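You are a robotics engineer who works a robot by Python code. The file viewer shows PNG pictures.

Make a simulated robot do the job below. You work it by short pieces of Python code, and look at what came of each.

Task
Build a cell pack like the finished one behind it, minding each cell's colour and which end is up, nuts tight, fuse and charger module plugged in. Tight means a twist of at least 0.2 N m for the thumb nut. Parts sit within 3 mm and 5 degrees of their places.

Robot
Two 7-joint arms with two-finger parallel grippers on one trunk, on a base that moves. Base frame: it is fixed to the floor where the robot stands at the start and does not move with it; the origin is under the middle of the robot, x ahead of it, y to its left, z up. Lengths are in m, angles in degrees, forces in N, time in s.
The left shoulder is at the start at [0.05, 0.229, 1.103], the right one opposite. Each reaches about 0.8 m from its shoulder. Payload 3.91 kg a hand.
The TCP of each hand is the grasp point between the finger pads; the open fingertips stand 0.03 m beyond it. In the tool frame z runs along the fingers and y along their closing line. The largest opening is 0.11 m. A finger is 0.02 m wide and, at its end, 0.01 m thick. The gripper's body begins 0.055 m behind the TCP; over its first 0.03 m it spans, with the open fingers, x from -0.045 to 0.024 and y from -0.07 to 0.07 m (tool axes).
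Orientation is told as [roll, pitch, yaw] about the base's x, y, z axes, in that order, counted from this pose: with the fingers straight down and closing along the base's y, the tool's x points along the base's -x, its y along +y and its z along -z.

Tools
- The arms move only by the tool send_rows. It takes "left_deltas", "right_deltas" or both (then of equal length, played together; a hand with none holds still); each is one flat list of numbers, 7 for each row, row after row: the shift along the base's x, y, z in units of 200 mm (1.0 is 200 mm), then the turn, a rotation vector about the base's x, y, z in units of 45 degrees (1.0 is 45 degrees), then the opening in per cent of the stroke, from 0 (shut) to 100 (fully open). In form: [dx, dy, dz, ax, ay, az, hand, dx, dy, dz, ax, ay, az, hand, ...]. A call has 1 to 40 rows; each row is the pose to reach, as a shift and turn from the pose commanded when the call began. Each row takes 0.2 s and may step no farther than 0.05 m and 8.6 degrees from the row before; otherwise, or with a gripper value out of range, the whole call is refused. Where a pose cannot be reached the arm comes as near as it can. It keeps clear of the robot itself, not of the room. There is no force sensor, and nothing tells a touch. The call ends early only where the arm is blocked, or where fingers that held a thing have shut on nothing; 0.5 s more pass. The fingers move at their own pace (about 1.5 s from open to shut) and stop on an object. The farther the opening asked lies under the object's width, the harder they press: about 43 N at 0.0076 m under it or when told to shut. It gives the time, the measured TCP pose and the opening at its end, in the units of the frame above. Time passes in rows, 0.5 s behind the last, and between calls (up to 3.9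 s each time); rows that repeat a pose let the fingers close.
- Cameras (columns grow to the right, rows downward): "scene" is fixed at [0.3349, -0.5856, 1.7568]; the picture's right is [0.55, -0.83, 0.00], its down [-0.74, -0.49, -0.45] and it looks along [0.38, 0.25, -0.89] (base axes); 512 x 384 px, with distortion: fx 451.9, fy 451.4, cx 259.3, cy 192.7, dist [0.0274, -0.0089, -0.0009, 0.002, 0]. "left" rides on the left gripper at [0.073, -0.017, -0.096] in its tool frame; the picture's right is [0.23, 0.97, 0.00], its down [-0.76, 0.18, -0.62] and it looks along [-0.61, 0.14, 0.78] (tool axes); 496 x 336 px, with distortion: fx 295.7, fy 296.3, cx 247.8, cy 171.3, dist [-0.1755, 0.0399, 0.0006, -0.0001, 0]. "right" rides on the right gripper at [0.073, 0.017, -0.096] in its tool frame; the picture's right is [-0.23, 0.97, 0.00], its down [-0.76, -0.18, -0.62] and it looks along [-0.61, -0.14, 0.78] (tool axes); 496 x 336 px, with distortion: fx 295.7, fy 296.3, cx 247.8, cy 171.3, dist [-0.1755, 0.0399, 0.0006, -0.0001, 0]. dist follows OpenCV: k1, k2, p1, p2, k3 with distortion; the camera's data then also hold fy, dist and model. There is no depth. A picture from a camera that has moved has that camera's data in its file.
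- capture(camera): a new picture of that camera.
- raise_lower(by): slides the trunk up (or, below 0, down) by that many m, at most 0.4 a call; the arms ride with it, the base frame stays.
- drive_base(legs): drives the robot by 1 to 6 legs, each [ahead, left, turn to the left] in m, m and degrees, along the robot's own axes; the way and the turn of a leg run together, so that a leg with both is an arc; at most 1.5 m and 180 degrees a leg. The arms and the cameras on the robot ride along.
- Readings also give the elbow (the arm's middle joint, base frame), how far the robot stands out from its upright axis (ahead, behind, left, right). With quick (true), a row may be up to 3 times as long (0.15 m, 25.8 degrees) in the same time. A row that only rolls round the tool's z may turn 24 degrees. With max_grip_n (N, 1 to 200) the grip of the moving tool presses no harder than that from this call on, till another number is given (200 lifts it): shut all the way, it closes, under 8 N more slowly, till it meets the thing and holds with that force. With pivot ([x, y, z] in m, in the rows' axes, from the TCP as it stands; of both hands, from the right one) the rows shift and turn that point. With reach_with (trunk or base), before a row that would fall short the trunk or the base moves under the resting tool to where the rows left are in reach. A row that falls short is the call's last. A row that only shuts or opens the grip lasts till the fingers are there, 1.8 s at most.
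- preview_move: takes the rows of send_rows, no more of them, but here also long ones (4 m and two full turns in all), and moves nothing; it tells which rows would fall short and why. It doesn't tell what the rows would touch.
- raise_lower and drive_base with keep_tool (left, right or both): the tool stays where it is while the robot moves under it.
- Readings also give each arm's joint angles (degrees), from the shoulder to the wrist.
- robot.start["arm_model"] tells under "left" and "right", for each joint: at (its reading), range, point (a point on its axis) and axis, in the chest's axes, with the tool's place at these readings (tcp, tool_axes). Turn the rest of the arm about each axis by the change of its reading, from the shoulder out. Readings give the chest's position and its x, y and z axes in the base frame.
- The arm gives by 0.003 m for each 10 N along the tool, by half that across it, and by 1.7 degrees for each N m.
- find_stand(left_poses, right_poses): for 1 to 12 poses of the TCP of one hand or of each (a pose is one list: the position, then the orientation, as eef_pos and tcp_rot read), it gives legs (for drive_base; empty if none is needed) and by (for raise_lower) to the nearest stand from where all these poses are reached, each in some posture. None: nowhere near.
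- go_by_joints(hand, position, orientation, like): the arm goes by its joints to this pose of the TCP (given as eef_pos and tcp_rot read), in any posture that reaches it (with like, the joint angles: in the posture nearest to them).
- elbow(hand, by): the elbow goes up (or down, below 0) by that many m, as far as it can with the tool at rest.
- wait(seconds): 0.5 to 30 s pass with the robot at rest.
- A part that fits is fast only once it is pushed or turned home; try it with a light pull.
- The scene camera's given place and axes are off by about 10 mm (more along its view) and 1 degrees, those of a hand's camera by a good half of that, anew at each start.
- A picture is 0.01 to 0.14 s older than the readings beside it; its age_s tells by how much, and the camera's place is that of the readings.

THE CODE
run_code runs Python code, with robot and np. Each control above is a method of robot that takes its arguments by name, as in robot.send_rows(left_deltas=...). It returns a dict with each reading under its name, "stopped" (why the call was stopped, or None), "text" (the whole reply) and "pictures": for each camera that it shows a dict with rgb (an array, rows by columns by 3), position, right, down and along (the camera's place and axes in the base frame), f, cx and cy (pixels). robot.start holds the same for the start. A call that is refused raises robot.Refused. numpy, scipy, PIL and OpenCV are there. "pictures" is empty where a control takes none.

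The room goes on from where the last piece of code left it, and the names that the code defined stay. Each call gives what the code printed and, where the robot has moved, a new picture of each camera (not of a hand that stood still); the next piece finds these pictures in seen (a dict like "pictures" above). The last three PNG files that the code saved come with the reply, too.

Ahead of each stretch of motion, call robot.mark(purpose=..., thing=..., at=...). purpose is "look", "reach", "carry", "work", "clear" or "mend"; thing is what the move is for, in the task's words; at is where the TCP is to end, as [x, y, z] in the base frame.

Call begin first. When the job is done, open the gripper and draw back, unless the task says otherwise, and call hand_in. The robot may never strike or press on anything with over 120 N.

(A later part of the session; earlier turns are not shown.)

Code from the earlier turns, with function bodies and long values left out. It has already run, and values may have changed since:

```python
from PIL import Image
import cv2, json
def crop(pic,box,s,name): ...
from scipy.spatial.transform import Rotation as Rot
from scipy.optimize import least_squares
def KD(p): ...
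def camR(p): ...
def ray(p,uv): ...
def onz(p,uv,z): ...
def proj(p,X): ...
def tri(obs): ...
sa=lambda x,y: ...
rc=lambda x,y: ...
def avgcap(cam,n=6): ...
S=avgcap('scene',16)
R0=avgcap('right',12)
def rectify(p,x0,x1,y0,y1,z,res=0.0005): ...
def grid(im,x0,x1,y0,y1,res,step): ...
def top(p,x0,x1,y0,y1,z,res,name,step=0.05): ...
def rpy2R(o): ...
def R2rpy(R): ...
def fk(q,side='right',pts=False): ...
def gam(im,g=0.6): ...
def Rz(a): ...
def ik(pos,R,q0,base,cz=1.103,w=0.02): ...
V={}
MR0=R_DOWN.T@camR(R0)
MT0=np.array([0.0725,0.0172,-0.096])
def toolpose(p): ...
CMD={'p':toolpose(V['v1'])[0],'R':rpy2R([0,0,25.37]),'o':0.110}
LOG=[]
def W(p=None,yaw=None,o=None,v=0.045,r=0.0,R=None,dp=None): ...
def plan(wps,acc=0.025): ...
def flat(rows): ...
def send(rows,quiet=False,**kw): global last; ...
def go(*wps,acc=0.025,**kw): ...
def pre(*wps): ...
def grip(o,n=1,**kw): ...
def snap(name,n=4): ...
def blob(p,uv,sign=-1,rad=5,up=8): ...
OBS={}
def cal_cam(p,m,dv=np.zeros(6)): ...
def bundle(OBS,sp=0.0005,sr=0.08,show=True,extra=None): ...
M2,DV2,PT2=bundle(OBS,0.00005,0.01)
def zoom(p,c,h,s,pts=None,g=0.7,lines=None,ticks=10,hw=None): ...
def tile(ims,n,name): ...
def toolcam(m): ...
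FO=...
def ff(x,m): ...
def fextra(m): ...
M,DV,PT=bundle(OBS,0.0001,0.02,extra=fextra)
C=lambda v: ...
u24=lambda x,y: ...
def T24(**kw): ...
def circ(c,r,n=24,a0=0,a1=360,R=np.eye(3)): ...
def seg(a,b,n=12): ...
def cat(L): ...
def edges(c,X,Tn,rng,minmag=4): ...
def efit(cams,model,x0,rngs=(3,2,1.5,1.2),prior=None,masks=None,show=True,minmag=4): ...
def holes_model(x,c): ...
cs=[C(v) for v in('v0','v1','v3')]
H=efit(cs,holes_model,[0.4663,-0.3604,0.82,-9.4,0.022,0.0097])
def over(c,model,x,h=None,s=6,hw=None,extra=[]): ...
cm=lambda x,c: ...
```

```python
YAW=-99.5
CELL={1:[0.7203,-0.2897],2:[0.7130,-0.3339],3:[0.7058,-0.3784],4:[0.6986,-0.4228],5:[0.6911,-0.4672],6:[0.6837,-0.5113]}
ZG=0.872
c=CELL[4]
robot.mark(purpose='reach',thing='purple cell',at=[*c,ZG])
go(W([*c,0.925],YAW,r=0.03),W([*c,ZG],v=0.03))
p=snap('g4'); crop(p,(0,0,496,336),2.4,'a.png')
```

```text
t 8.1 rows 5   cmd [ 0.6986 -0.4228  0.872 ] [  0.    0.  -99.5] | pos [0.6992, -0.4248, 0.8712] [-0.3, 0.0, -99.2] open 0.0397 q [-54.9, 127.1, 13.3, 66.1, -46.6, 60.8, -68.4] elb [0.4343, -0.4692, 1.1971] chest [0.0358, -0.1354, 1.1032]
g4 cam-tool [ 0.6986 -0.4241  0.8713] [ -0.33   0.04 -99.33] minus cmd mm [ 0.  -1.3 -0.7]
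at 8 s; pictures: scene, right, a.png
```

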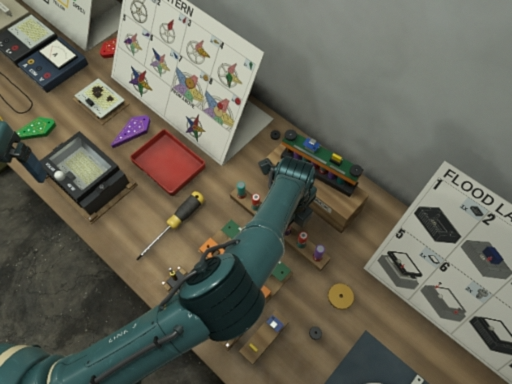

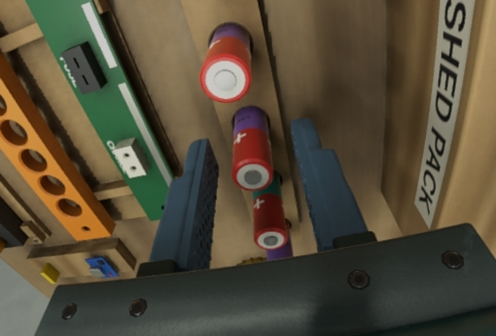

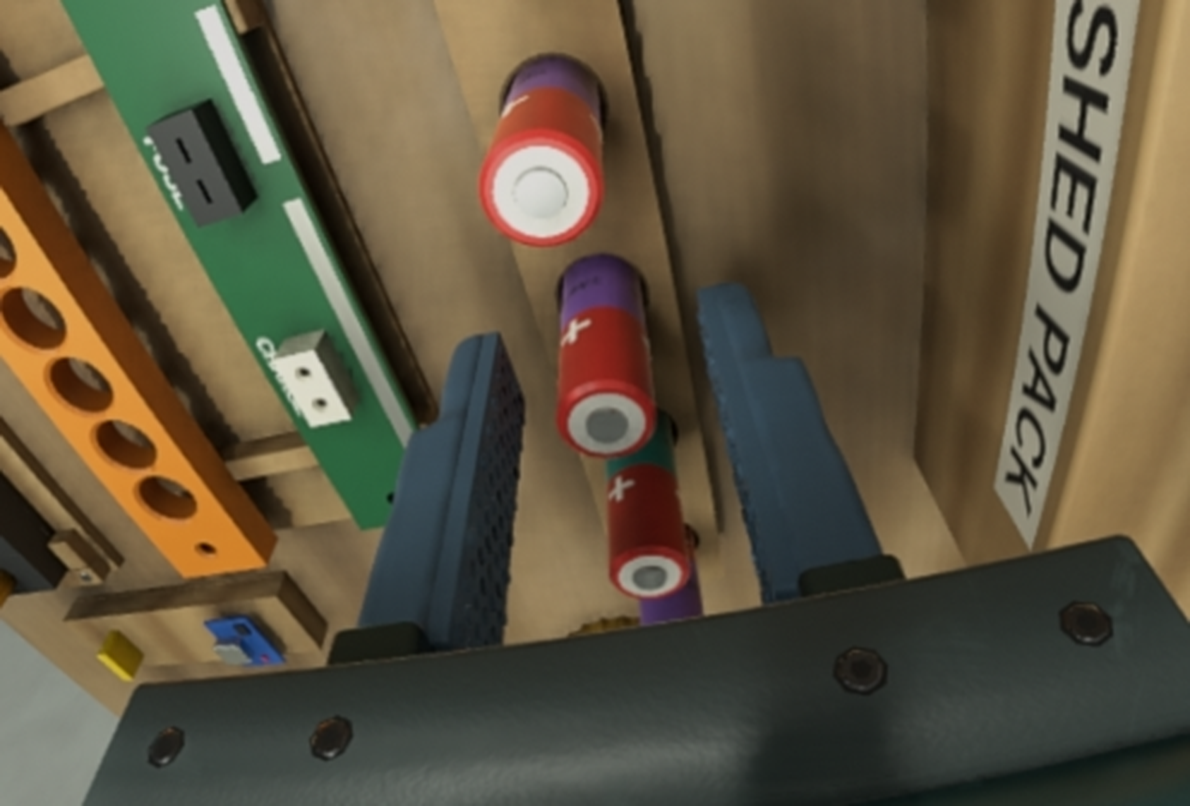

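```python
def axisR(tx,ty):
    a=np.array([tx,ty,1.]); a/=np.linalg.norm(a); v=np.cross([0,0,1.],a); return Rot.from_rotvec(v).as_matrix()
def sil(c,top,ax,r,d0,d1,n=16):
    v=c['position']-top; v=v-ax*(v@ax); D=np.linalg.norm(v); v/=D; w=np.cross(ax,v); ca=r/D; sa_=np.sqrt(1-ca*ca)
    return [seg(top-ax*d0+r*(ca*v+s*sa_*w),top-ax*d1+r*(ca*v+s*sa_*w),n) for s in(1,-1)]
def cell_model(d0,d1,rt=0.0072):
    def m(x,c):
        R=axisR(x[3],x[4]); return cat([circ(x[:3],rt,32,R=R)]+sil(c,x[:3],R[:,2],x[5],d0,d1))
    return m
cm=cell_model(0.004,0.04)
x4=efit([C('g4')],cm,[*CELL[4],0.8668,0,0,0.0091],prior=[1,1,1,1,0.002,1])
x3=efit([C('g4')],cm,[*CELL[3],0.8668,0,0,0.0091],prior=[1,1,1,1,0.002,1])
ims=[over(C('g4'),cm,x4),over(C('g4'),cm,x3)]
grip(0.0)
p=snap('g4c')
SLOT=lambda i:H[:3]+Rz(H[3])@[0,(3.5-i)*0.022,0]
if 0.014<last['right_opening']<0.02:
    s6=SLOT(6); off=x4[:2]-C('g4c')['tool'][0][:2]; print(off)
    tg=s6[:2]-off
    robot.mark(purpose='carry',thing='purple cell',at=[*tg,0.877])
    w=[W(dp=[0,0,0.02],v=0.02),W(dp=[0,0,0.075],r=0.06),W([*tg,0.967],r=0.05),W([*tg,0.899],v=0.03)]
    if 'every row' in pre(*w)['text']:
        go(*w); p=snap('h6'); crop(p,(0,0,496,336),2.4,'b.png')
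tile(ims,2,'a.png')
```

```text
fit [0.69759, -0.42469, 0.86537, -0.00062, -0.00021, 0.00952] sd [0.00012, 0.00032, 0.00042, 0.00231, 0.00201, 6e-05] n [64] medres px 0.08
fit [0.70504, -0.37966, 0.86504, -0.00353, -7e-05, 0.00943] sd [7e-05, 0.00011, 0.00032, 0.00281, 0.00197, 6e-05] n [64] medres px 0.11
t 8.8 rows 1   cmd [ 0.6986 -0.4228  0.872 ] [  0.    0.  -99.5] | pos [0.6992, -0.425, 0.8718] [-0.2, 0.0, -99.2] open 0.0171 q [-54.8, 127.1, 13.3, 66.1, -46.6, 60.9, -68.3] elb [0.4343, -0.4692, 1.1971] chest [0.0357, -0.1353, 1.1032]
g4c cam-tool [ 0.6997 -0.4241  0.8721] [ -0.16  -0.1  -99.34] minus cmd mm [ 1.1 -1.3  0.1]
[-0.0021 -0.0006]
every row is in reach
t 11.2 rows 11 STOP stopped in row 11 (right hand): the held thing left the tool; the commanded pose is now the measured one cmd [ 0.4592 -0.4143  0.899 ] [  0.    0.  -99.5] | pos [0.4594, -0.4156, 0.9114] [-0.3, 0.0, -99.2] open 0.0 q [10.3, 129.5, -38.2, 129.4, -68.5, 49.5, -41.2] elb [0.2691, -0.5489, 1.2912] chest [0.0359, -0.1353, 1.1033]
h6 cam-tool [ 0.4594 -0.4152  0.9112] [ -0.29  -0.09 -99.38] minus cmd mm [ 0.2 -0.9 12.2]
at 11 s; pictures: scene, right, b.png, a.png
```

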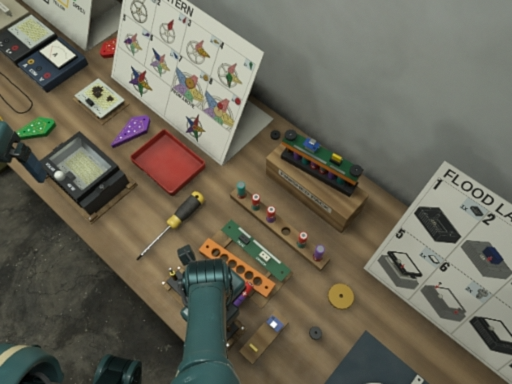

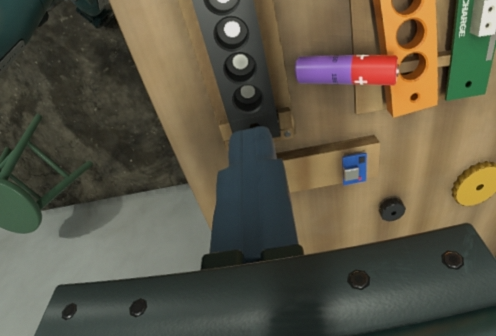

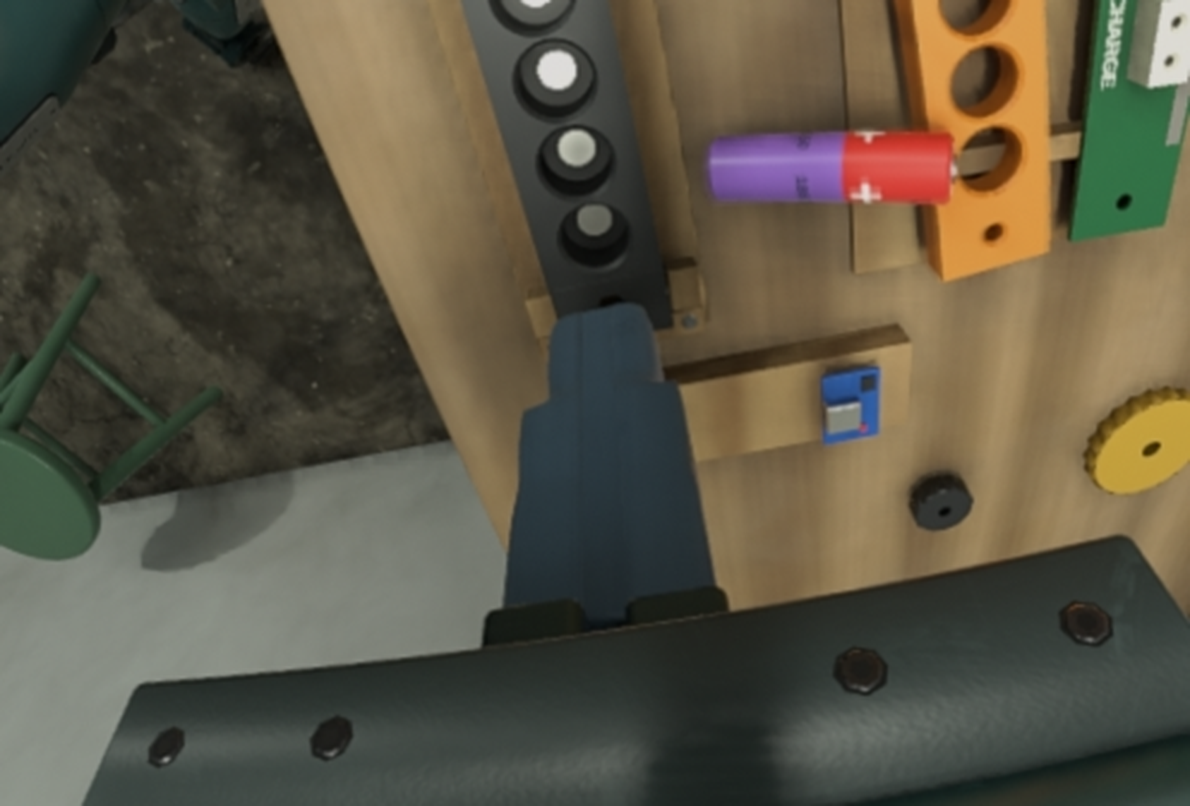

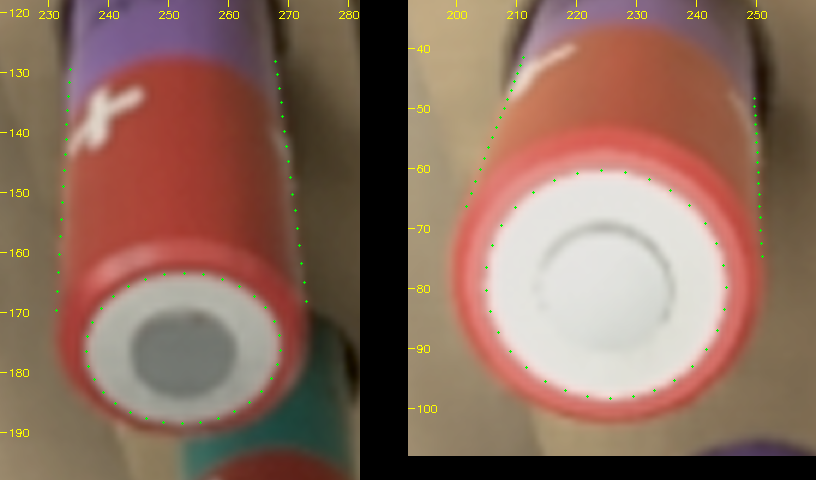

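```python
print(last['text'])
t,R=toolpose(V['h6']); CMD.update(p=t.copy(),R=R.copy(),o=0.0)
crop(V['g4c'],(0,0,496,336),2.4,'a.png')
S1=avgcap('scene',6); crop(S1,(150,170,350,375),5,'b.png')
p=snap('h6b',6)
Image.fromarray(zoom(p,(350,75),60,7,hw=90)).save('c.png')
```

```text
t: 11.2
left_eef_pos: [0.4329, -0.0096, 1.101]
left_tcp_rot: [0.0, 0.0, 25.5]
left_opening: 0.1101
left_joint angles: [118.2, 3.0, -91.0, 77.9, -62.5, 96.2, -103.8]
left_elbow: [0.2315, 0.2093, 1.2489]
right_eef_pos: [0.4594, -0.4156, 0.9114]
right_tcp_rot: [-0.3, 0.0, -99.2]
right_opening: 0.0
right_joint angles: [10.3, 129.5, -38.2, 129.4, -68.5, 49.5, -41.2]
right_elbow: [0.2691, -0.5489, 1.2912]
right joints allow a turn about the tool's z of: [230.0, -130.0]
trunk travel left (down, up): [-0.323, 0.18]
robot x, y, heading: [0.0369, -0.1345, 25.1]
stands out: [0.458, 0.295, 0.295, 0.543]
chest position: [0.0359, -0.1353, 1.1033]
chest axes: [[0.9031, 0.4294, -0.0001], [-0.4294, 0.9031, 0.0], [0.0001, 0.0001, 1.0]]
stopped in row 11 (right hand): the held thing left the tool; the commanded pose is now the measured one
h6b cam-tool [ 0.4594 -0.4152  0.9112] [ -0.29  -0.09 -99.38] minus cmd mm [0. 0. 0.]
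at 11 s; pictures: a.png, b.png, c.png
```

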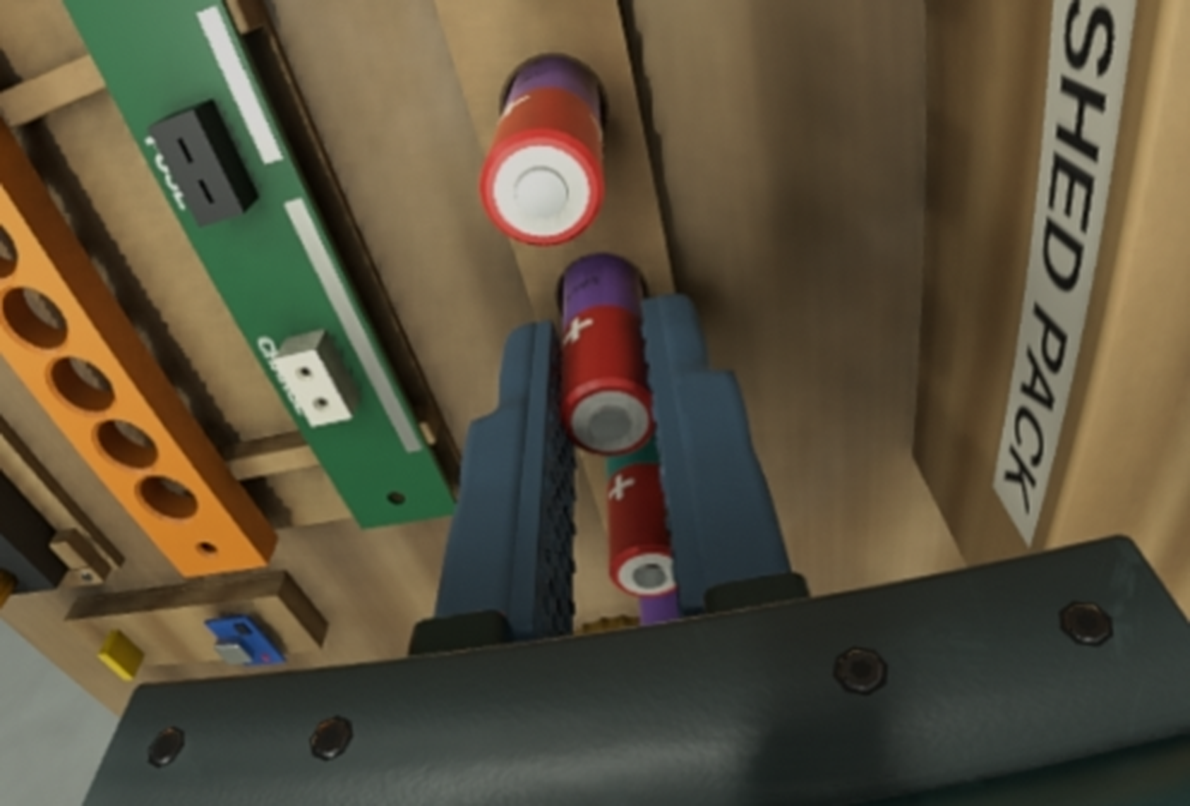

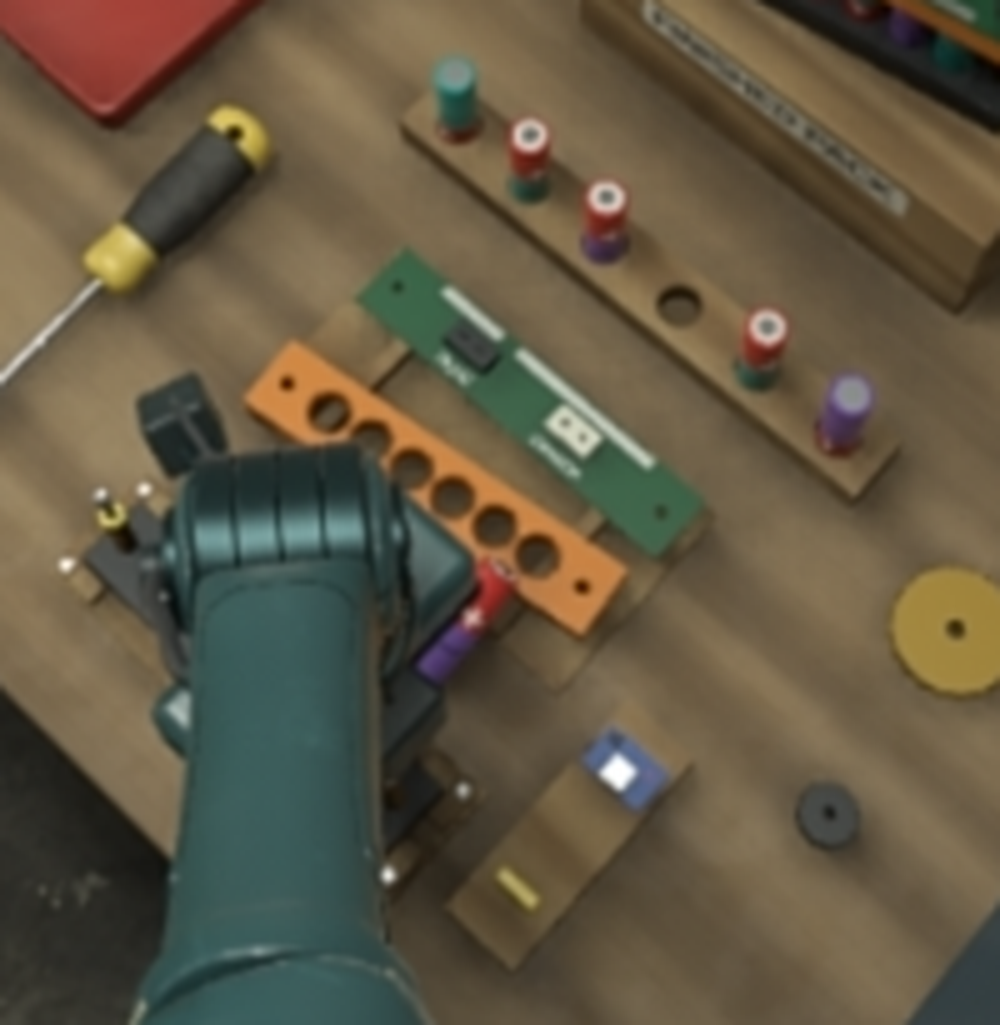

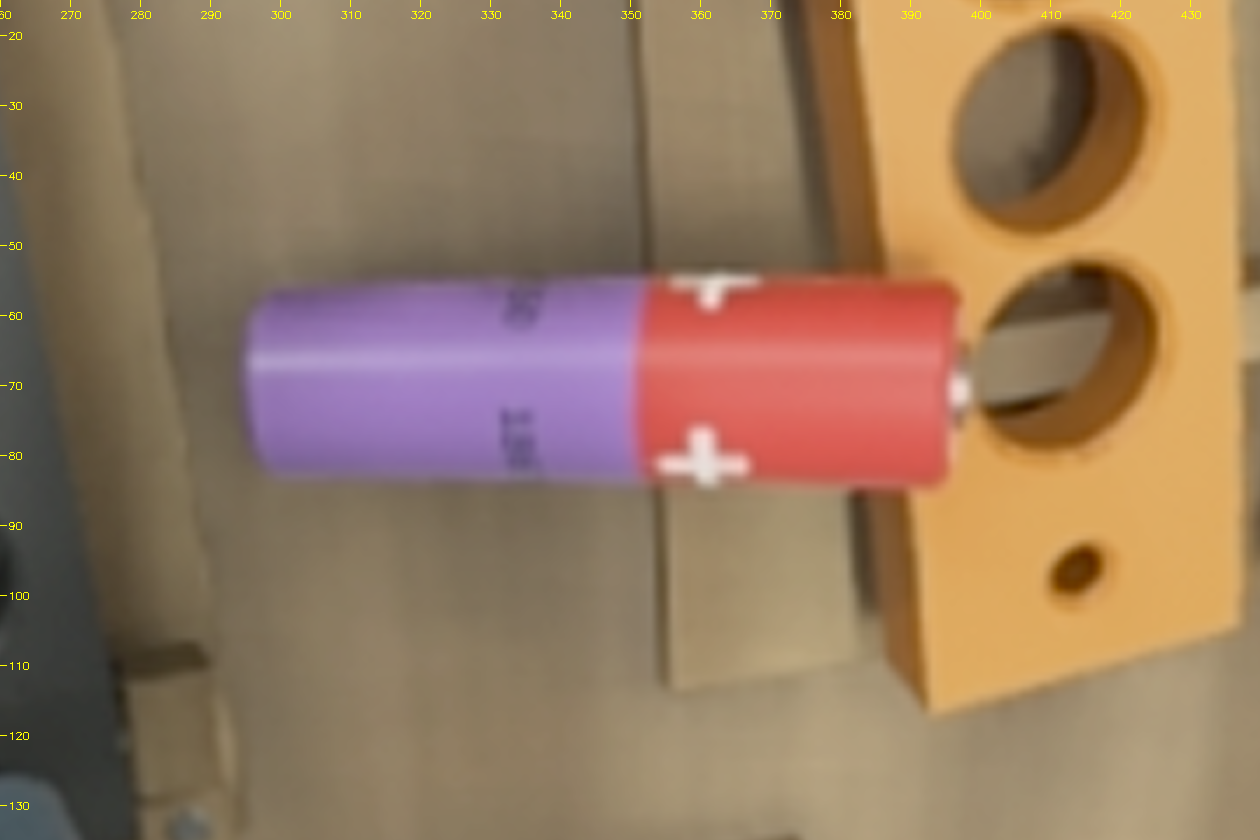

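```python
chests=[l[2] for l in LOG]+[V['v1']['r']]
CH_T=np.mean([c['chest position'] for c in chests],0); CH_Y=np.degrees(np.mean([np.arctan2(c['chest axes'][0][1],c['chest axes'][0][0]) for c in chests])); print(CH_T,CH_Y,np.std([c['chest position'] for c in chests],0),np.std([c['left_eef_pos'] for c in chests],0))
def campose(p):
    R=camR(p)@MR0.T; return np.array(p['position'])-R@MT0,R
def toolpose(p):
    t,R=campose(p); r=p['r']; R2=rpy2R(r['right_tcp_rot'])
    return (t+np.array(r['right_eef_pos']))/2, Rot.from_matrix([R,R2]).mean().as_matrix()
for v in ('v1','v2','v3','g4','g4c','h6'):
    r=V[v]['r']; p,R=fk(r['right_joint angles']); p=Rz(CH_Y)@p+CH_T; R=Rz(CH_Y)@R; t,Rm=toolpose(V[v]); tc,Rc=campose(V[v])
    print(v,'fk-meas',np.round((p-t)*1000,1),np.round(R2rpy(R)-R2rpy(Rm),2),'cam-eef (tool)',np.round(Rm.T@(tc-r['right_eef_pos'])*1000,1),np.round(Rot.from_matrix(rpy2R(r['right_tcp_rot']).T@Rc).as_rotvec(degrees=True),2))
def addobs(v,d,tol=1.0):
    for k,(x,y) in d.items():
        uv=u24(x,y); sg=1 if k.startswith('ct') else -1
        u2,s=blob(V[v],uv,sg,rad=14 if k.startswith('ct') else 7)
        print(v,k,np.round(u2-uv,2),round(s,1),end=' | ')
        OBS[(v,k)]=u2 if np.linalg.norm(u2-uv)<tol else uv
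    print()
addobs('g4',dict(gh_r=(394,498),sk_l=(303,373),sk_r=(320,404),oh_r=(205,548),fs_l=(183,150),fs_r=(204,190),chip=(241,630)))
del OBS[('g4','gh_r')]
addobs('h6b',dict(gh_r=(1124,201),gear=(1151,449),nut1=(945,511),sk_l=(1177,22),sk_r=(1169,61),ct4=(557,70),ct5=(575,147),chip=(868,383)))
addobs('v3',dict(fs_l=(394,21),fs_r=(403,50),chip=(351,418)))
addobs('v2',dict(fs_l=(720,53),fs_r=(697,61),chip=(309,45)))
addobs('v1',dict(chip=(343,178)))
for k,uv in(('ct4',(247.5,45.3)),('ct5',(230.8,39))): OBS[('v1',k)]=blob(V['v1'],np.array(uv),1,8)[0]
OBS[('h6b','scr2')]=u24(689,321); OBS[('v3','scr2')]=np.array([92.8,158.7])
# white ring centres of the cells
ring=lambda x,c:circ([x[0],x[1],0.866],x[2],32)
for v,ks in {'v1':(2,3,4),'v2':(2,3,4,5),'v3':(3,4,5),'g4':(3,4,5)}.items():
    for k in ks:
        c=C(v); x=efit([c],ring,[*(np.array(CELL[k])+([-0.0008,-0.0015] if v=='g4' else 0)),0.0072],rngs=(2.5,1.5,1),prior=[1,1,1e-4],show=False); OBS[(v,'c%d'%k)]=proj(c,[x[0],x[1],0.866])
M,DV,PT=bundle(OBS,0.00035,0.06,extra=fextra); print(fextra.x)
```

```text
[ 0.0357 -0.1353  1.1032] 25.429023178241703 [0.0001 0.0001 0.0001] [0.0001 0.0001 0.    ]
v1 fk-meas [ 0.  -1.7  0.6] [-0.03  0.05  0.04] cam-eef (tool) [-0.   1.  -0.4] [ 0.01 -0.02  0.03]
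v2 fk-meas [ 0.7 -1.5  0.9] [ 0.05 -0.05 -0.  ] cam-eef (tool) [ 1.1  0.8 -0.4] [-0.02 -0.16 -0.03]
v3 fk-meas [-0.2 -2.   0.4] [ 0.11 -0.05 -0.04] cam-eef (tool) [ 1.7 -1.  -0.7] [-0.08 -0.06  0.08]
g4 fk-meas [ 0.4 -1.6  0.3] [0.08 0.02 0.01] cam-eef (tool) [ 0.6 -0.7 -0.1] [0.03 0.04 0.13]
g4c fk-meas [-0.1 -1.4  0.3] [-0.07  0.12 -0.09] cam-eef (tool) [ 1.   0.3 -0.3] [-0.04 -0.1   0.14]
h6 fk-meas [-0.5 -2.2 -0.7] [ 0.04  0.07 -0.08] cam-eef (tool) [ 0.4 -0.   0.2] [-0.01 -0.09  0.18]
g4 gh_r [-1.69 -0.17] 1.4 | g4 sk_l [ 0.33 -0.42] 1.7 | g4 sk_r [ 0.27 -0.52] 1.7 | g4 oh_r [0.58 0.05] 2.4 | g4 fs_l [0.09 0.11] 2.5 | g4 fs_r [0.04 0.52] 2.5 | g4 chip [ 0.53 -0.35] 2.5 | 
h6b gh_r [-0.1   0.24] 2.7 | h6b gear [ 0.14 -0.01] 2.9 | h6b nut1 [-0.23  0.26] 1.8 | h6b sk_l [-0.2  -0.17] 1.8 | h6b sk_r [ 0.11 -0.16] 1.7 | h6b ct4 [-0.11 -0.16] 8.0 | h6b ct5 [0.5  0.14] 7.6 | h6b chip [-0.25 -0.03] 3.4 | 
v3 fs_l [-0.24 -0.86] 1.8 | v3 fs_r [-0.36 -1.34] 1.7 | v3 chip [-0.8   1.98] 2.3 | 
v2 fs_l [-1.03 -0.87] 1.5 | v2 fs_r [ 0.39 -0.49] 1.5 | v2 chip [-0.12 -0.65] 2.6 | 
v1 chip [-1.28 -0.6 ] 2.6 | 
cost 63.63799461089985 88 mount mm [ 8.6558 -2.4294  0.3309] +- [0.3943 0.2182 0.4689] deg [-0.8232 -0.03    0.045 ] +- [0.0619 0.0657 0.0764]
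g4 [-0.05  0.05  0.08] [0.02 0.02 0.02]
h6b [ 0.09 -0.56 -0.35] [-0.    0.03 -0.01]
v0 [ 0.11  0.04 -0.2 ] [0.02 0.01 0.01]
v1 [-0.4   0.11  0.22] [-0.01  0.03  0.03]
v2 [ 0.27  0.18 -0.07] [ 0.05 -0.04 -0.04]
v3 [-0.05  0.07  0.29] [-0.05 -0.   -0.04]
c2 [ 0.7128 -0.3349  0.8677] [('v1', [0.1, 0.0]), ('v2', [-0.0, 0.0])]
c3 [ 0.7059 -0.3793  0.8673] [('g4', [-0.0, -0.1]), ('v1', [-0.0, 0.0]), ('v2', [-0.0, 0.2]), ('v3', [-0.1, 0.1])]
c4 [ 0.6985 -0.4235  0.8673] [('g4', [0.1, -0.0]), ('v1', [0.1, -0.0]), ('v2', [0.0, 0.1]), ('v3', [-0.2, 0.1])]
c5 [ 0.6911 -0.4678  0.8673] [('g4', [0.0, -0.0]), ('v2', [-0.0, 0.1]), ('v3', [-0.1, -0.0])]
chip [ 0.5216 -0.4995  0.8199] [('g4', [-0.0, -0.2]), ('h6b', [0.2, -0.3]), ('v1', [-1.2, -0.3]), ('v2', [0.3, 0.0]), ('v3', [-0.4, 1.6])]
ct4 [ 0.4642 -0.3729  0.8094] [('h6b', [-0.0, -0.0]), ('v1', [-0.0, 0.0])]
ct5 [ 0.4606 -0.3944  0.8096] [('h6b', [0.0, 0.0]), ('v1', [0.0, -0.0])]
fs_l [ 0.6331 -0.3525  0.8269] [('g4', [-0.2, 0.0]), ('v2', [-0.3, -0.0]), ('v3', [0.3, -0.2])]
fs_r [ 0.6308 -0.3621  0.8257] [('g4', [0.1, 0.2]), ('v2', [-0.1, 0.1]), ('v3', [-0.3, -1.1])]
gear [ 0.6393 -0.594   0.8089] [('h6b', [-0.1, 0.1]), ('v0', [0.0, 0.0]), ('v1', [0.0, 0.0]), ('v2', [0.1, -0.1]), ('v3', [0.1, 0.1])]
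gh_l [ 0.6392 -0.3118  0.8159] [('v0', [-0.1, 0.0]), ('v1', [-0.0, -0.0]), ('v2', [0.1, -0.0])]
gh_r [ 0.6135 -0.4653  0.8163] [('h6b', [0.0, 0.1]), ('v0', [0.1, 0.0]), ('v1', [0.1, 0.1]), ('v2', [-0.1, -0.2]), ('v3', [0.2, -0.1])]
nut1 [ 0.5444 -0.5863  0.8128] [('h6b', [0.0, -0.1]), ('v0', [0.1, -0.0]), ('v1', [-0.1, -0.0]), ('v2', [-0.1, 0.0])]
oh_l [ 0.5734 -0.3009  0.8255] [('v0', [-0.2, -0.0]), ('v1', [0.1, 0.1])]
oh_r [ 0.5484 -0.4544  0.8249] [('g4', [-0.1, -0.0]), ('v0', [0.0, -0.0]), ('v1', [0.0, 0.1]), ('v2', [-0.1, -0.0]), ('v3', [0.1, 0.0])]
red [ 0.6109 -0.9182  0.8111] [('v0', [0.0, -0.0]), ('v2', [-0.0, 0.0])]
scr2 [ 0.4722 -0.4578  0.8143] [('h6b', [0.1, 0.2]), ('v1', [0.1, -0.1]), ('v3', [0.0, -0.2])]
sk_l [ 0.6226 -0.4112  0.8249] [('g4', [0.0, 0.1]), ('h6b', [-0.0, 0.0]), ('v2', [0.6, -0.3]), ('v3', [0.2, 0.1])]
sk_r [ 0.6209 -0.4209  0.825 ] [('g4', [-0.0, 0.0]), ('h6b', [-0.1, -0.0]), ('v2', [0.2, -0.0]), ('v3', [0.1, 0.2])]
[0.0096 0.001 ]
at 11 s; pictures: none, as the robot has not moved
```

```python
MT0=MT0+np.array([0.0008,0.0001,-0.0003]); MR0=Rot.from_rotvec(np.radians([-0.02,-0.065,0.08])).as_matrix()@MR0
FKO=np.array([0.0003,0.0014,-0.0004])
def fkw(r):
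    p,R=fk(r['right_joint angles']); return Rz(CH_Y)@p+[CH_T[0],CH_T[1],r['chest position'][2] if abs(r['chest position'][2]-CH_T[2])>0.0004 else CH_T[2]],Rz(CH_Y)@R
def meas2(p):
    t,R=campose(p); r=p['r']; R2=rpy2R(r['right_tcp_rot'])
    return (t+np.array(r['right_eef_pos']))/2, Rot.from_matrix([R,R2]).mean().as_matrix()
FKO=np.mean([meas2(V[v])[0]-fkw(V[v]['r'])[0] for v in('v1','v2','v3','g4','g4c','h6')],0); print(FKO)
def toolpose(p):
    if 'tp' in p: return p['tp']
    t,R=meas2(p); r=p['r']
    if np.linalg.norm(np.array(r['chest position'][:2])-CH_T[:2])<0.002:
        tf,Rf=fkw(r); t=(t+tf+FKO)/2; R=Rot.from_matrix([R,Rf]).mean().as_matrix()
    p['tp']=(t,R); return t,R
for k in [('v3','chip'),('v1','chip'),('v3','fs_r')]: OBS.pop(k)
M,DV,PT=bundle(OBS,0.0003,0.05,extra=fextra,show=False); print(M[:3]*1000,np.degrees(M[3:]),{k:np.round(v[:3]*1000,2) for k,v in DV.items()})
C=lambda v:cal_cam(V[v],M,DV.get(v,np.zeros(6)))
print({k:np.round(v,4).tolist() for k,v in PT.items()})
cs=[C(v) for v in('v0','v1','v3','h6b')]
H=efit(cs,holes_model,H)
# scene camera
SO={'gear':sa(860,813),'nut1':sa(746,978),'oh_r':sa(502,805),'oh_l':sa(262,592),'gh_r':sa(595,708),'gh_l':sa(357,505),'c2':sa(477,369),'c3':sa(546,425),'c4':sa(617,483),'c5':sa(690,542),'scr2':sa(418,959),'ct4':sa(252,871),'ct5':sa(286,903)}
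SO={k:blob(S,np.array(u),1 if k[:2] in('sc','ct') else -1,6 if k[:2]=='ct' else 4)[0] for k,u in SO.items()}
def scam(p,x):
    q=dict(p); q['position']=S['position']+x[:3]; q['right'],q['down'],q['along']=(Rot.from_rotvec(x[3:]).as_matrix()@camR(S)).T; return q
s=least_squares(lambda x:np.r_[np.concatenate([(proj(scam(S,x),PT[k])-u)/0.2 for k,u in SO.items()]),x[:3]/0.012,x[3:]/0.02],np.zeros(6),x_scale=0.001,loss='soft_l1'); SX=s.x; print(SX,np.round(s.fun[:-6]*0.2,1))
SC=lambda p:scam(p,SX)
def lying(x,c):
    a=np.array([np.cos(x[4])*np.cos(x[3]),np.cos(x[4])*np.sin(x[3]),np.sin(x[4])]); top=x[:3]+a*0.032
    L=sil(c,top,a,0.0093,0.004,0.06)
    v=c['position']-x[:3]; v-=a*(v@a); v/=np.linalg.norm(v); R=np.stack([v,np.cross(a,v),a],1)
    L+=[circ(top-a*x[5],0.0093,9,-60,60,R)]
    if c['f']<400: L+=[circ(x[:3]-a*0.0317,0.0088,9,-60,60,R)]
    return cat(L)
print(tri([(C('h6b'),(397,70.6)),(SC(S1),(150+502/5-0.5,170+570/5-0.5))]))
print(tri([(C('h6b'),(360.5,81.3)),(SC(S1),(150+472/5-0.5,170+617/5-0.5))]))
tile([zoom(SC(S1),(242,294),25,14),over(C('h6b'),holes_model,H)],2,'a.png')
# length of the red band on a standing cell
c=C('g4')
band=lambda x,c:circ([PT['c4'][0],PT['c4'][1],x[0]],0.0093,12,30,130)
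print(PT['c4'][2]-efit([c],band,[0.842],rngs=(6,3,1.5)))
x4=efit([C('g4'),C('v3'),C('v2')],cm,[*PT['c4'],0,0,0.0093],prior=[1,1,1,1,0.002,1])
```

```text
[ 0.      0.0015 -0.0005]
[ 8.2262 -2.5766  0.109 ] [-0.8462  0.0252 -0.0292] {'g4': array([0.01, 0.05, 0.16]), 'h6b': array([ 0.14, -0.34, -0.11]), 'v0': array([ 0.03, -0.05, -0.11]), 'v1': array([-0.23,  0.22,  0.16]), 'v2': array([ 0.05,  0.03, -0.08]), 'v3': array([-0.  ,  0.07,  0.  ])}
{'c2': [0.7133, -0.3348, 0.8676], 'c3': [0.7061, -0.3792, 0.8674], 'c4': [0.6987, -0.4235, 0.8675], 'c5': [0.6914, -0.4679, 0.8675], 'chip': [0.5214, -0.4999, 0.8197], 'ct4': [0.4642, -0.3728, 0.8096], 'ct5': [0.4605, -0.3944, 0.8097], 'fs_l': [0.6333, -0.3524, 0.827], 'fs_r': [0.6309, -0.3619, 0.8257], 'gear': [0.6395, -0.5943, 0.8088], 'gh_l': [0.6394, -0.3117, 0.8159], 'gh_r': [0.6137, -0.4654, 0.8162], 'nut1': [0.5445, -0.5864, 0.8128], 'oh_l': [0.5736, -0.3007, 0.8255], 'oh_r': [0.5485, -0.4544, 0.8248], 'red': [0.6111, -0.9186, 0.811], 'scr2': [0.4722, -0.458, 0.8139], 'sk_l': [0.6227, -0.4113, 0.8249], 'sk_r': [0.621, -0.421, 0.8249]}
fit [0.46614, -0.36149, 0.82226, -9.51796, 0.02196, 0.00974] sd [5e-05, 4e-05, 7e-05, 0.06668, 2e-05, 3e-05] n [139, 114, 121, 61] medres px 0.21
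[ 0.0031  0.0007 -0.0083  0.0065 -0.0105 -0.0141] [ 0.  -0.1 -0.1  0.   0.   0.  -0.2  0.1  0.   0.   0.  -0.1 -0.2  0.1  0.1  0.1  0.2 -0.   0.1 -0.  -0.2 -0.1  0.1 -0.  -0.  -0. ]
(array([ 0.5512, -0.4257,  0.8377]), [array([-0.5,  0.2]), array([ 0. , -0.1])])
(array([ 0.5285, -0.4258,  0.8355]), [array([-0.1,  0. ]), array([ 0., -0.])])
fit [0.84103] sd [0.00012] n [11] medres px 0.08
[0.0265]
fit [0.69879, -0.42358, 0.86735, 0.00032, -0.00077, 0.0092] sd [4e-05, 6e-05, 0.00011, 0.00294, 0.0024, 6e-05] n [64, 63, 53] medres px 0.16
at 11 s; pictures: a.png
```

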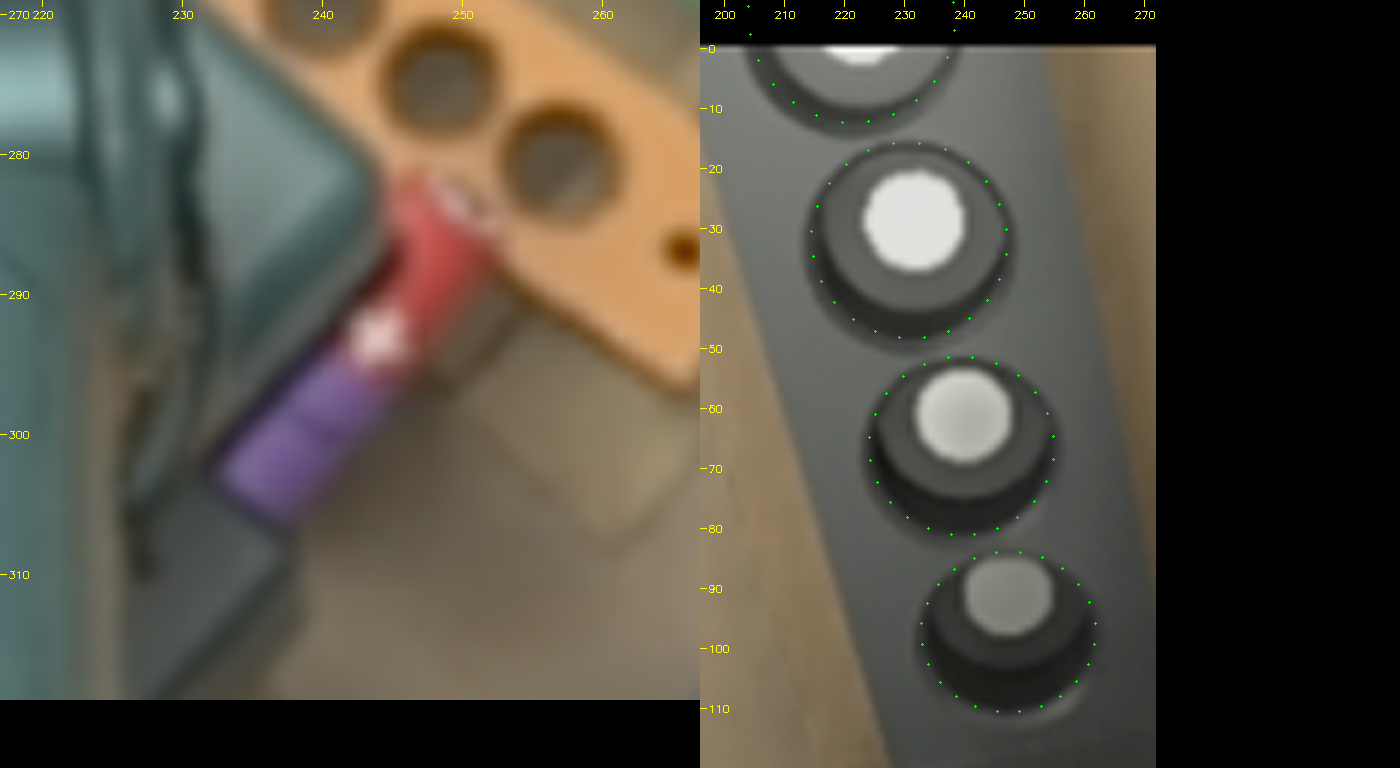

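```python
tp=np.array([0.5505,-0.4255,0.8372]); bt=onz(C('h6b'),(297,69.5),0.809); a=tp-bt; print(bt,np.linalg.norm(a)); a/=np.linalg.norm(a)
x0=np.r_[(tp+bt)/2,np.arctan2(a[1],a[0]),np.arcsin(a[2]),0.0265]
def mk(X,uv):
    m=np.ones(len(X),bool); 
    if uv[:16,0].mean()<uv[16:32,0].mean(): m[:16]=False
    else: m[16:32]=False
    return m
XL=efit([C('h6b'),SC(S1)],lying,x0,prior=[1,1,1,1,1,0.0002],masks=[None,mk]); print(np.degrees(XL[3:5]))
tile([over(C('h6b'),lying,XL),over(SC(S1),lying,XL,s=12)],2,'a.png')
def spacer_model(x,c):
    B=Rz(x[3]); L=[circ(x[:3]+B@[0,(2.5-i)*0.022,-0.0008],x[4]) for i in range(6)]+[circ(x[:3]+B@[0,s*0.078,-0.0008],0.0027,10) for s in(1,-1)]
    w,l=x[5],x[6]; cs_=[x[:3]+B@[a*w,b*l,0] for a,b in((1,1),(1,-1),(-1,-1),(-1,1))]
    return cat(L+[seg(cs_[i]*0.95+cs_[(i+1)%4]*0.05,cs_[i]*0.05+cs_[(i+1)%4]*0.95,30 if i%2==0 else 8) for i in range(4)])
SP0=efit([C(v) for v in('v0','v1','v2','v3','g4')],spacer_model,[0.561,-0.3775,0.8258,-9.3,0.0097,0.017,0.089])
a_=onz(SC(S1),(150+287/5-0.4,170+384/5-0.4),0.825); b_=onz(C('h6b'),(413.8,96.3),0.825); print(a_,b_,np.linalg.norm(a_-b_))
SP1=efit([C('h6b'),SC(S1)],spacer_model,[*((a_+b_)/2)[:2],SP0[2],-np.degrees(np.arctan2((a_-b_)[0],(a_-b_)[1])),*SP0[4:]],prior=[1,1,1,10,1e-4,1e-4,1e-4])
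tile([over(C('v3'),spacer_model,SP0,s=4),over(C('h6b'),spacer_model,SP1,s=4),over(SC(S1),spacer_model,SP1,s=5)],3,'b.png')
```

```text
[ 0.4944 -0.4147  0.809 ] 0.06368765775339359
fit [0.52351, -0.4199, 0.82446, -0.1448, 0.5433, 0.02651] sd [0.00012, 0.00022, 0.00054, 0.00729, 0.01286, 0.00019] n [46, 15] medres px 0.18
[-8.2964 31.129 ]
fit [0.56152, -0.37776, 0.82538, -9.55409, 0.00937, 0.01715, 0.08929] sd [3e-05, 3e-05, 4e-05, 0.0349, 2e-05, 4e-05, 8e-05] n [236, 238, 41, 204, 154] medres px 0.16
[ 0.5725 -0.3002  0.825 ] [ 0.5662 -0.4554  0.825 ] 0.15538163555542203
fit [0.56954, -0.37787, 0.82551, -2.38238, 0.00943, 0.01717, 0.08928] sd [7e-05, 6e-05, 0.00012, 0.06159, 3e-05, 6e-05, 7e-05] n [96, 221] medres px 0.11
at 11 s; pictures: a.png, b.png
```

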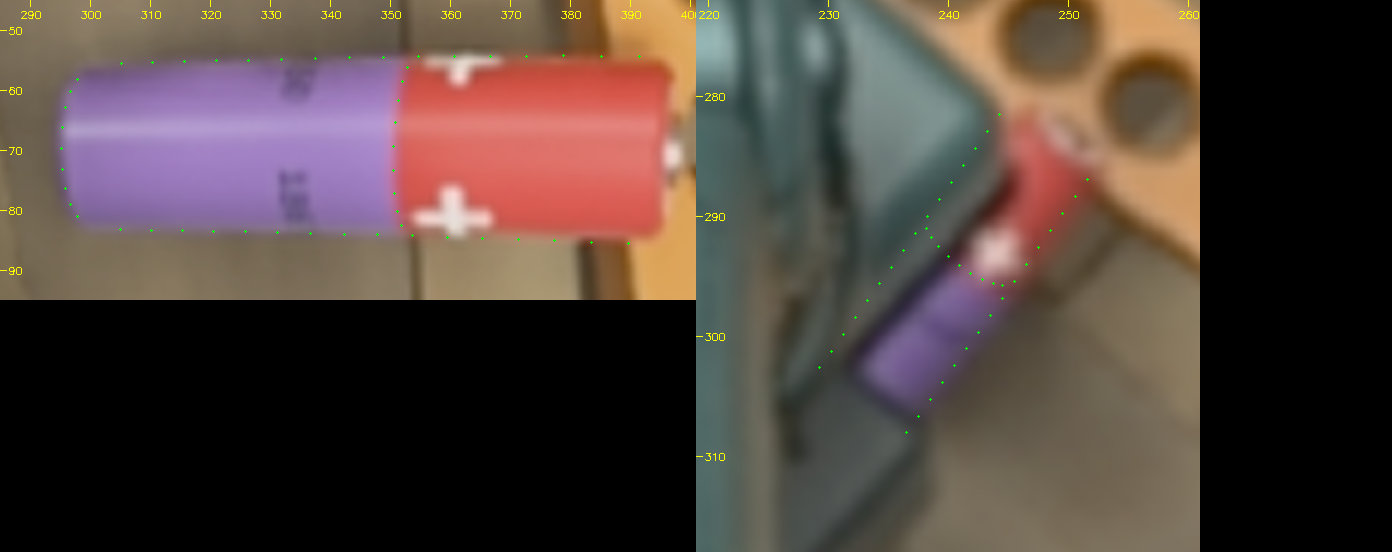

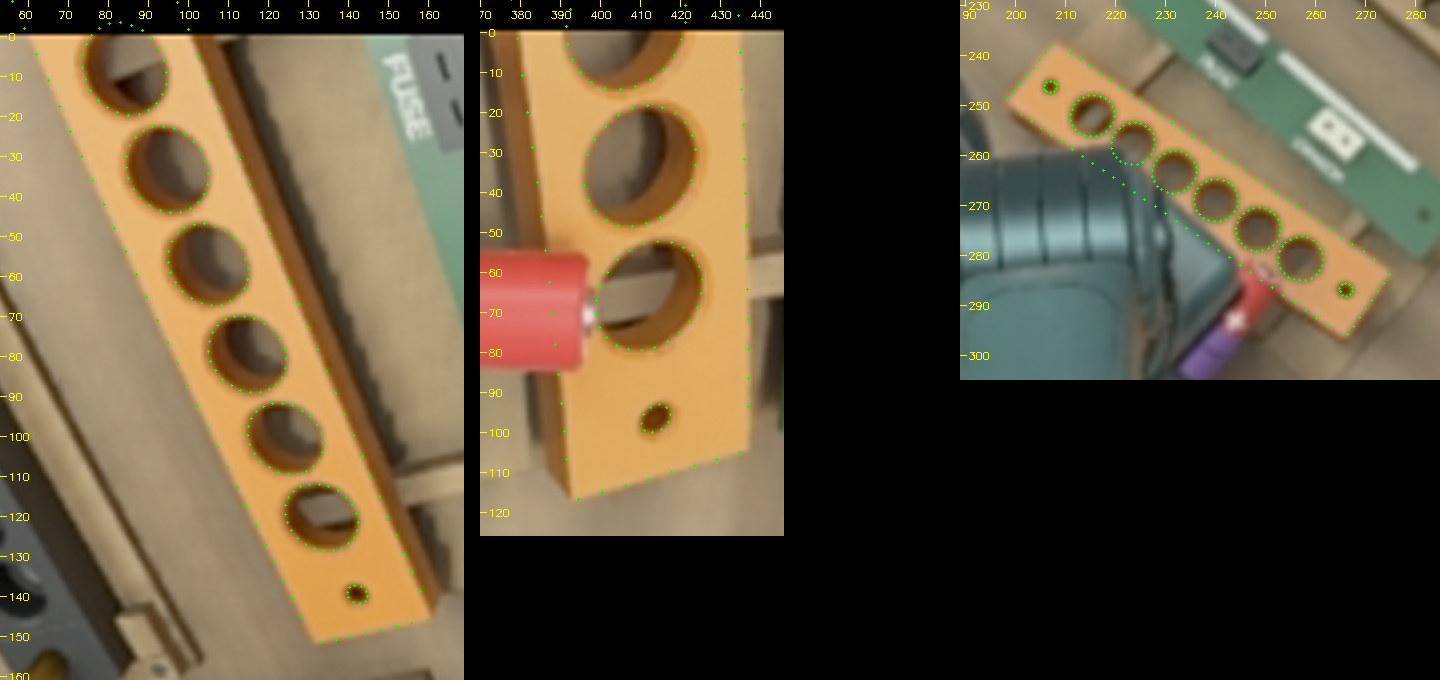

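```python
print('rail end',tri([(C('v0'),(262.3,196.2)),(C('v1'),(192.5,88.8))]))
def cellaxis(az,el): return np.array([np.cos(el)*np.cos(az),np.cos(el)*np.sin(az),np.sin(el)])
ctr=np.array([0.5228,-0.4201,0.8232]); ax=cellaxis(np.radians(-10),np.radians(26))
RG=rpy2R([0,43,-10]); u=-RG[:,2]
G=ctr+ax*0.002+u*0.018; print(G)
w=[W(dp=[0.008,0,0.045],r=0.02),W(G+u*0.075,R=RG,o=0.036,r=0.03),W(G+u*0.04,v=0.03)]
r=pre(*(w+[W(G)]))
if 'every row' in r['text']:
    robot.mark(purpose='mend',thing='purple cell',at=G.tolist())
    go(*w); p=snap('m1'); crop(p,(0,0,496,336),2.4,'a.png')
```

```text
rail end (array([ 0.533 , -0.4319,  0.8148]), [array([-0.2,  0. ]), array([0.3, 0.1])])
[ 0.5367 -0.4225  0.8372]
every row is in reach
t 15.0 rows 15   cmd [ 0.5635 -0.4273  0.8665] [ -0.  43. -10.] | pos [0.563, -0.4298, 0.8669] [0.4, 43.3, -10.0] open 0.0345 q [-65.7, 119.9, 24.2, 64.3, -39.9, 98.7, -161.0] elb [0.4326, -0.4924, 1.1505] chest [0.0357, -0.1351, 1.1045]
m1 cam-tool [ 0.5626 -0.4288  0.8665] [ 0.37 43.26 -9.88] minus cmd mm [-1.  -1.5 -0. ]
at 15 s; pictures: scene, right, a.png
```

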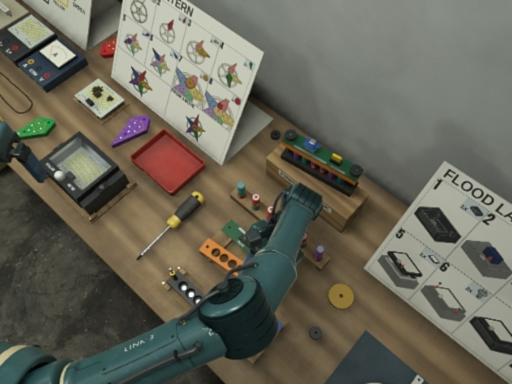

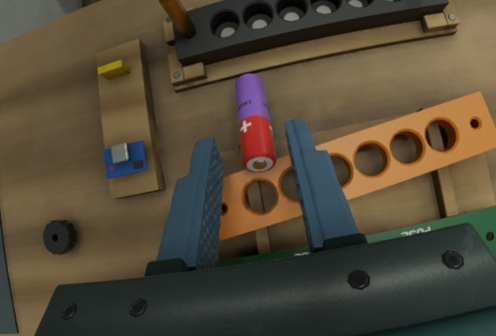

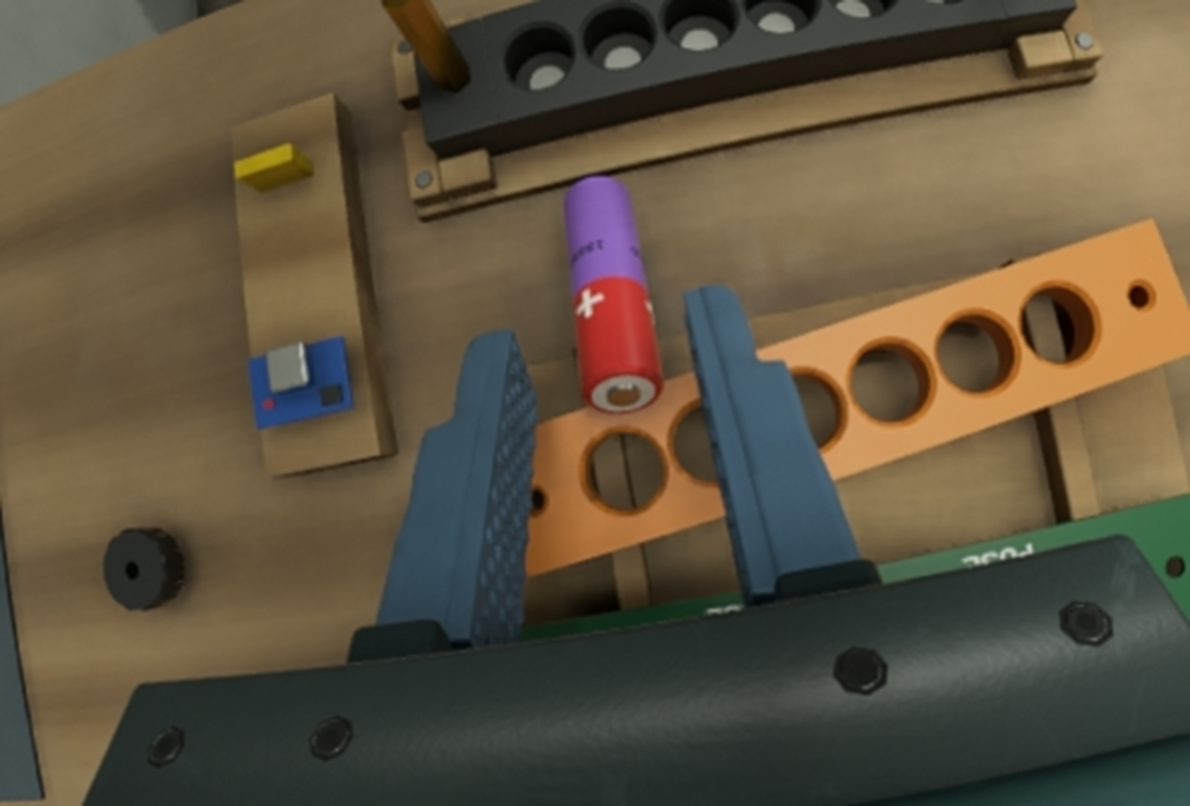

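```python
addobs('m1',dict(nut1=(132,570),gh_l=(1177,567),chip=(331,395),scr2=(423,179)))
OBS[('m1','scr2')]=u24(423,179)
for v,uv in dict(m1=(268,405),h6b=(864,429),g4=(266,659),v3=(362,453),v2=(274,62),v1=(306,162)).items(): OBS[(v,'led')]=u24(*uv)
M,DV,PT=bundle(OBS,0.0003,0.05,extra=fextra,show=False); print(M[:3]*1000,np.degrees(M[3:]),{k:np.round(v[:3]*1000,2) for k,v in DV.items()})
print({k:np.round(proj(C('m1'),PT[k])-u,1).tolist() for (v,k),u in OBS.items() if v=='m1'})
def lying2(x,c):
    a=cellaxis(x[3],x[4]); top=x[:3]+a*0.032
    L=sil(c,top,a,0.00925,0.004,0.06)
    v=c['position']-x[:3]; v-=a*(v@a); v/=np.linalg.norm(v); R=np.stack([v,np.cross(a,v),a],1)
    L+=[circ(top-a*x[5],0.00925,9,-60,60,R),circ(top-a*x[6],0.0088,9,-60,60,R)]
    d=c['position']-top
    if d@a/np.linalg.norm(d)>0.2: L+=[circ(top,0.0071,24,R=R)]
    return cat(L)
XL=efit([C('h6b'),C('m1')],lying2,[*ctr,np.radians(-10),np.radians(26),0.0262,0.063],rngs=(4,3,2,1.5)); print(np.degrees(XL[3:5]))
tile([over(C('h6b'),lying2,XL),over(C('m1'),lying2,XL),over(C('m1'),holes_model,H,s=3),over(C('m1'),spacer_model,SP1,s=2)],2,'a.png')
```

```text
m1 nut1 [-0.14  0.17] 3.0 | m1 gh_l [-0.61 -0.06] 4.2 | m1 chip [-0.13 -0.28] 4.8 | m1 scr2 [ 0.32 -0.  ] 3.9 | 
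[ 8.0393 -2.5577  0.2697] [-0.8453  0.0384  0.0031] {'g4': array([-0.05,  0.04,  0.24]), 'h6b': array([ 0.17, -0.27, -0.14]), 'm1': array([ 0.  , -0.08, -0.23]), 'v0': array([ 0.05,  0.01, -0.07]), 'v1': array([-0.19,  0.19,  0.26]), 'v2': array([ 0.02,  0.03, -0.08]), 'v3': array([-0.01,  0.07,  0.04])}
{'nut1': [-0.0, 0.0], 'gh_l': [-0.1, -0.1], 'chip': [0.1, 0.1], 'scr2': [0.2, 0.0], 'led': [-0.2, -0.1]}
fit [0.52321, -0.4207, 0.82167, -0.17867, 0.45604, 0.02643, 0.06272] sd [0.00012, 5e-05, 0.00016, 0.00209, 0.0051, 0.00011, 0.0002] n [48, 68] medres px 0.15
[-10.2371  26.1294]
at 15 s; pictures: a.png
```

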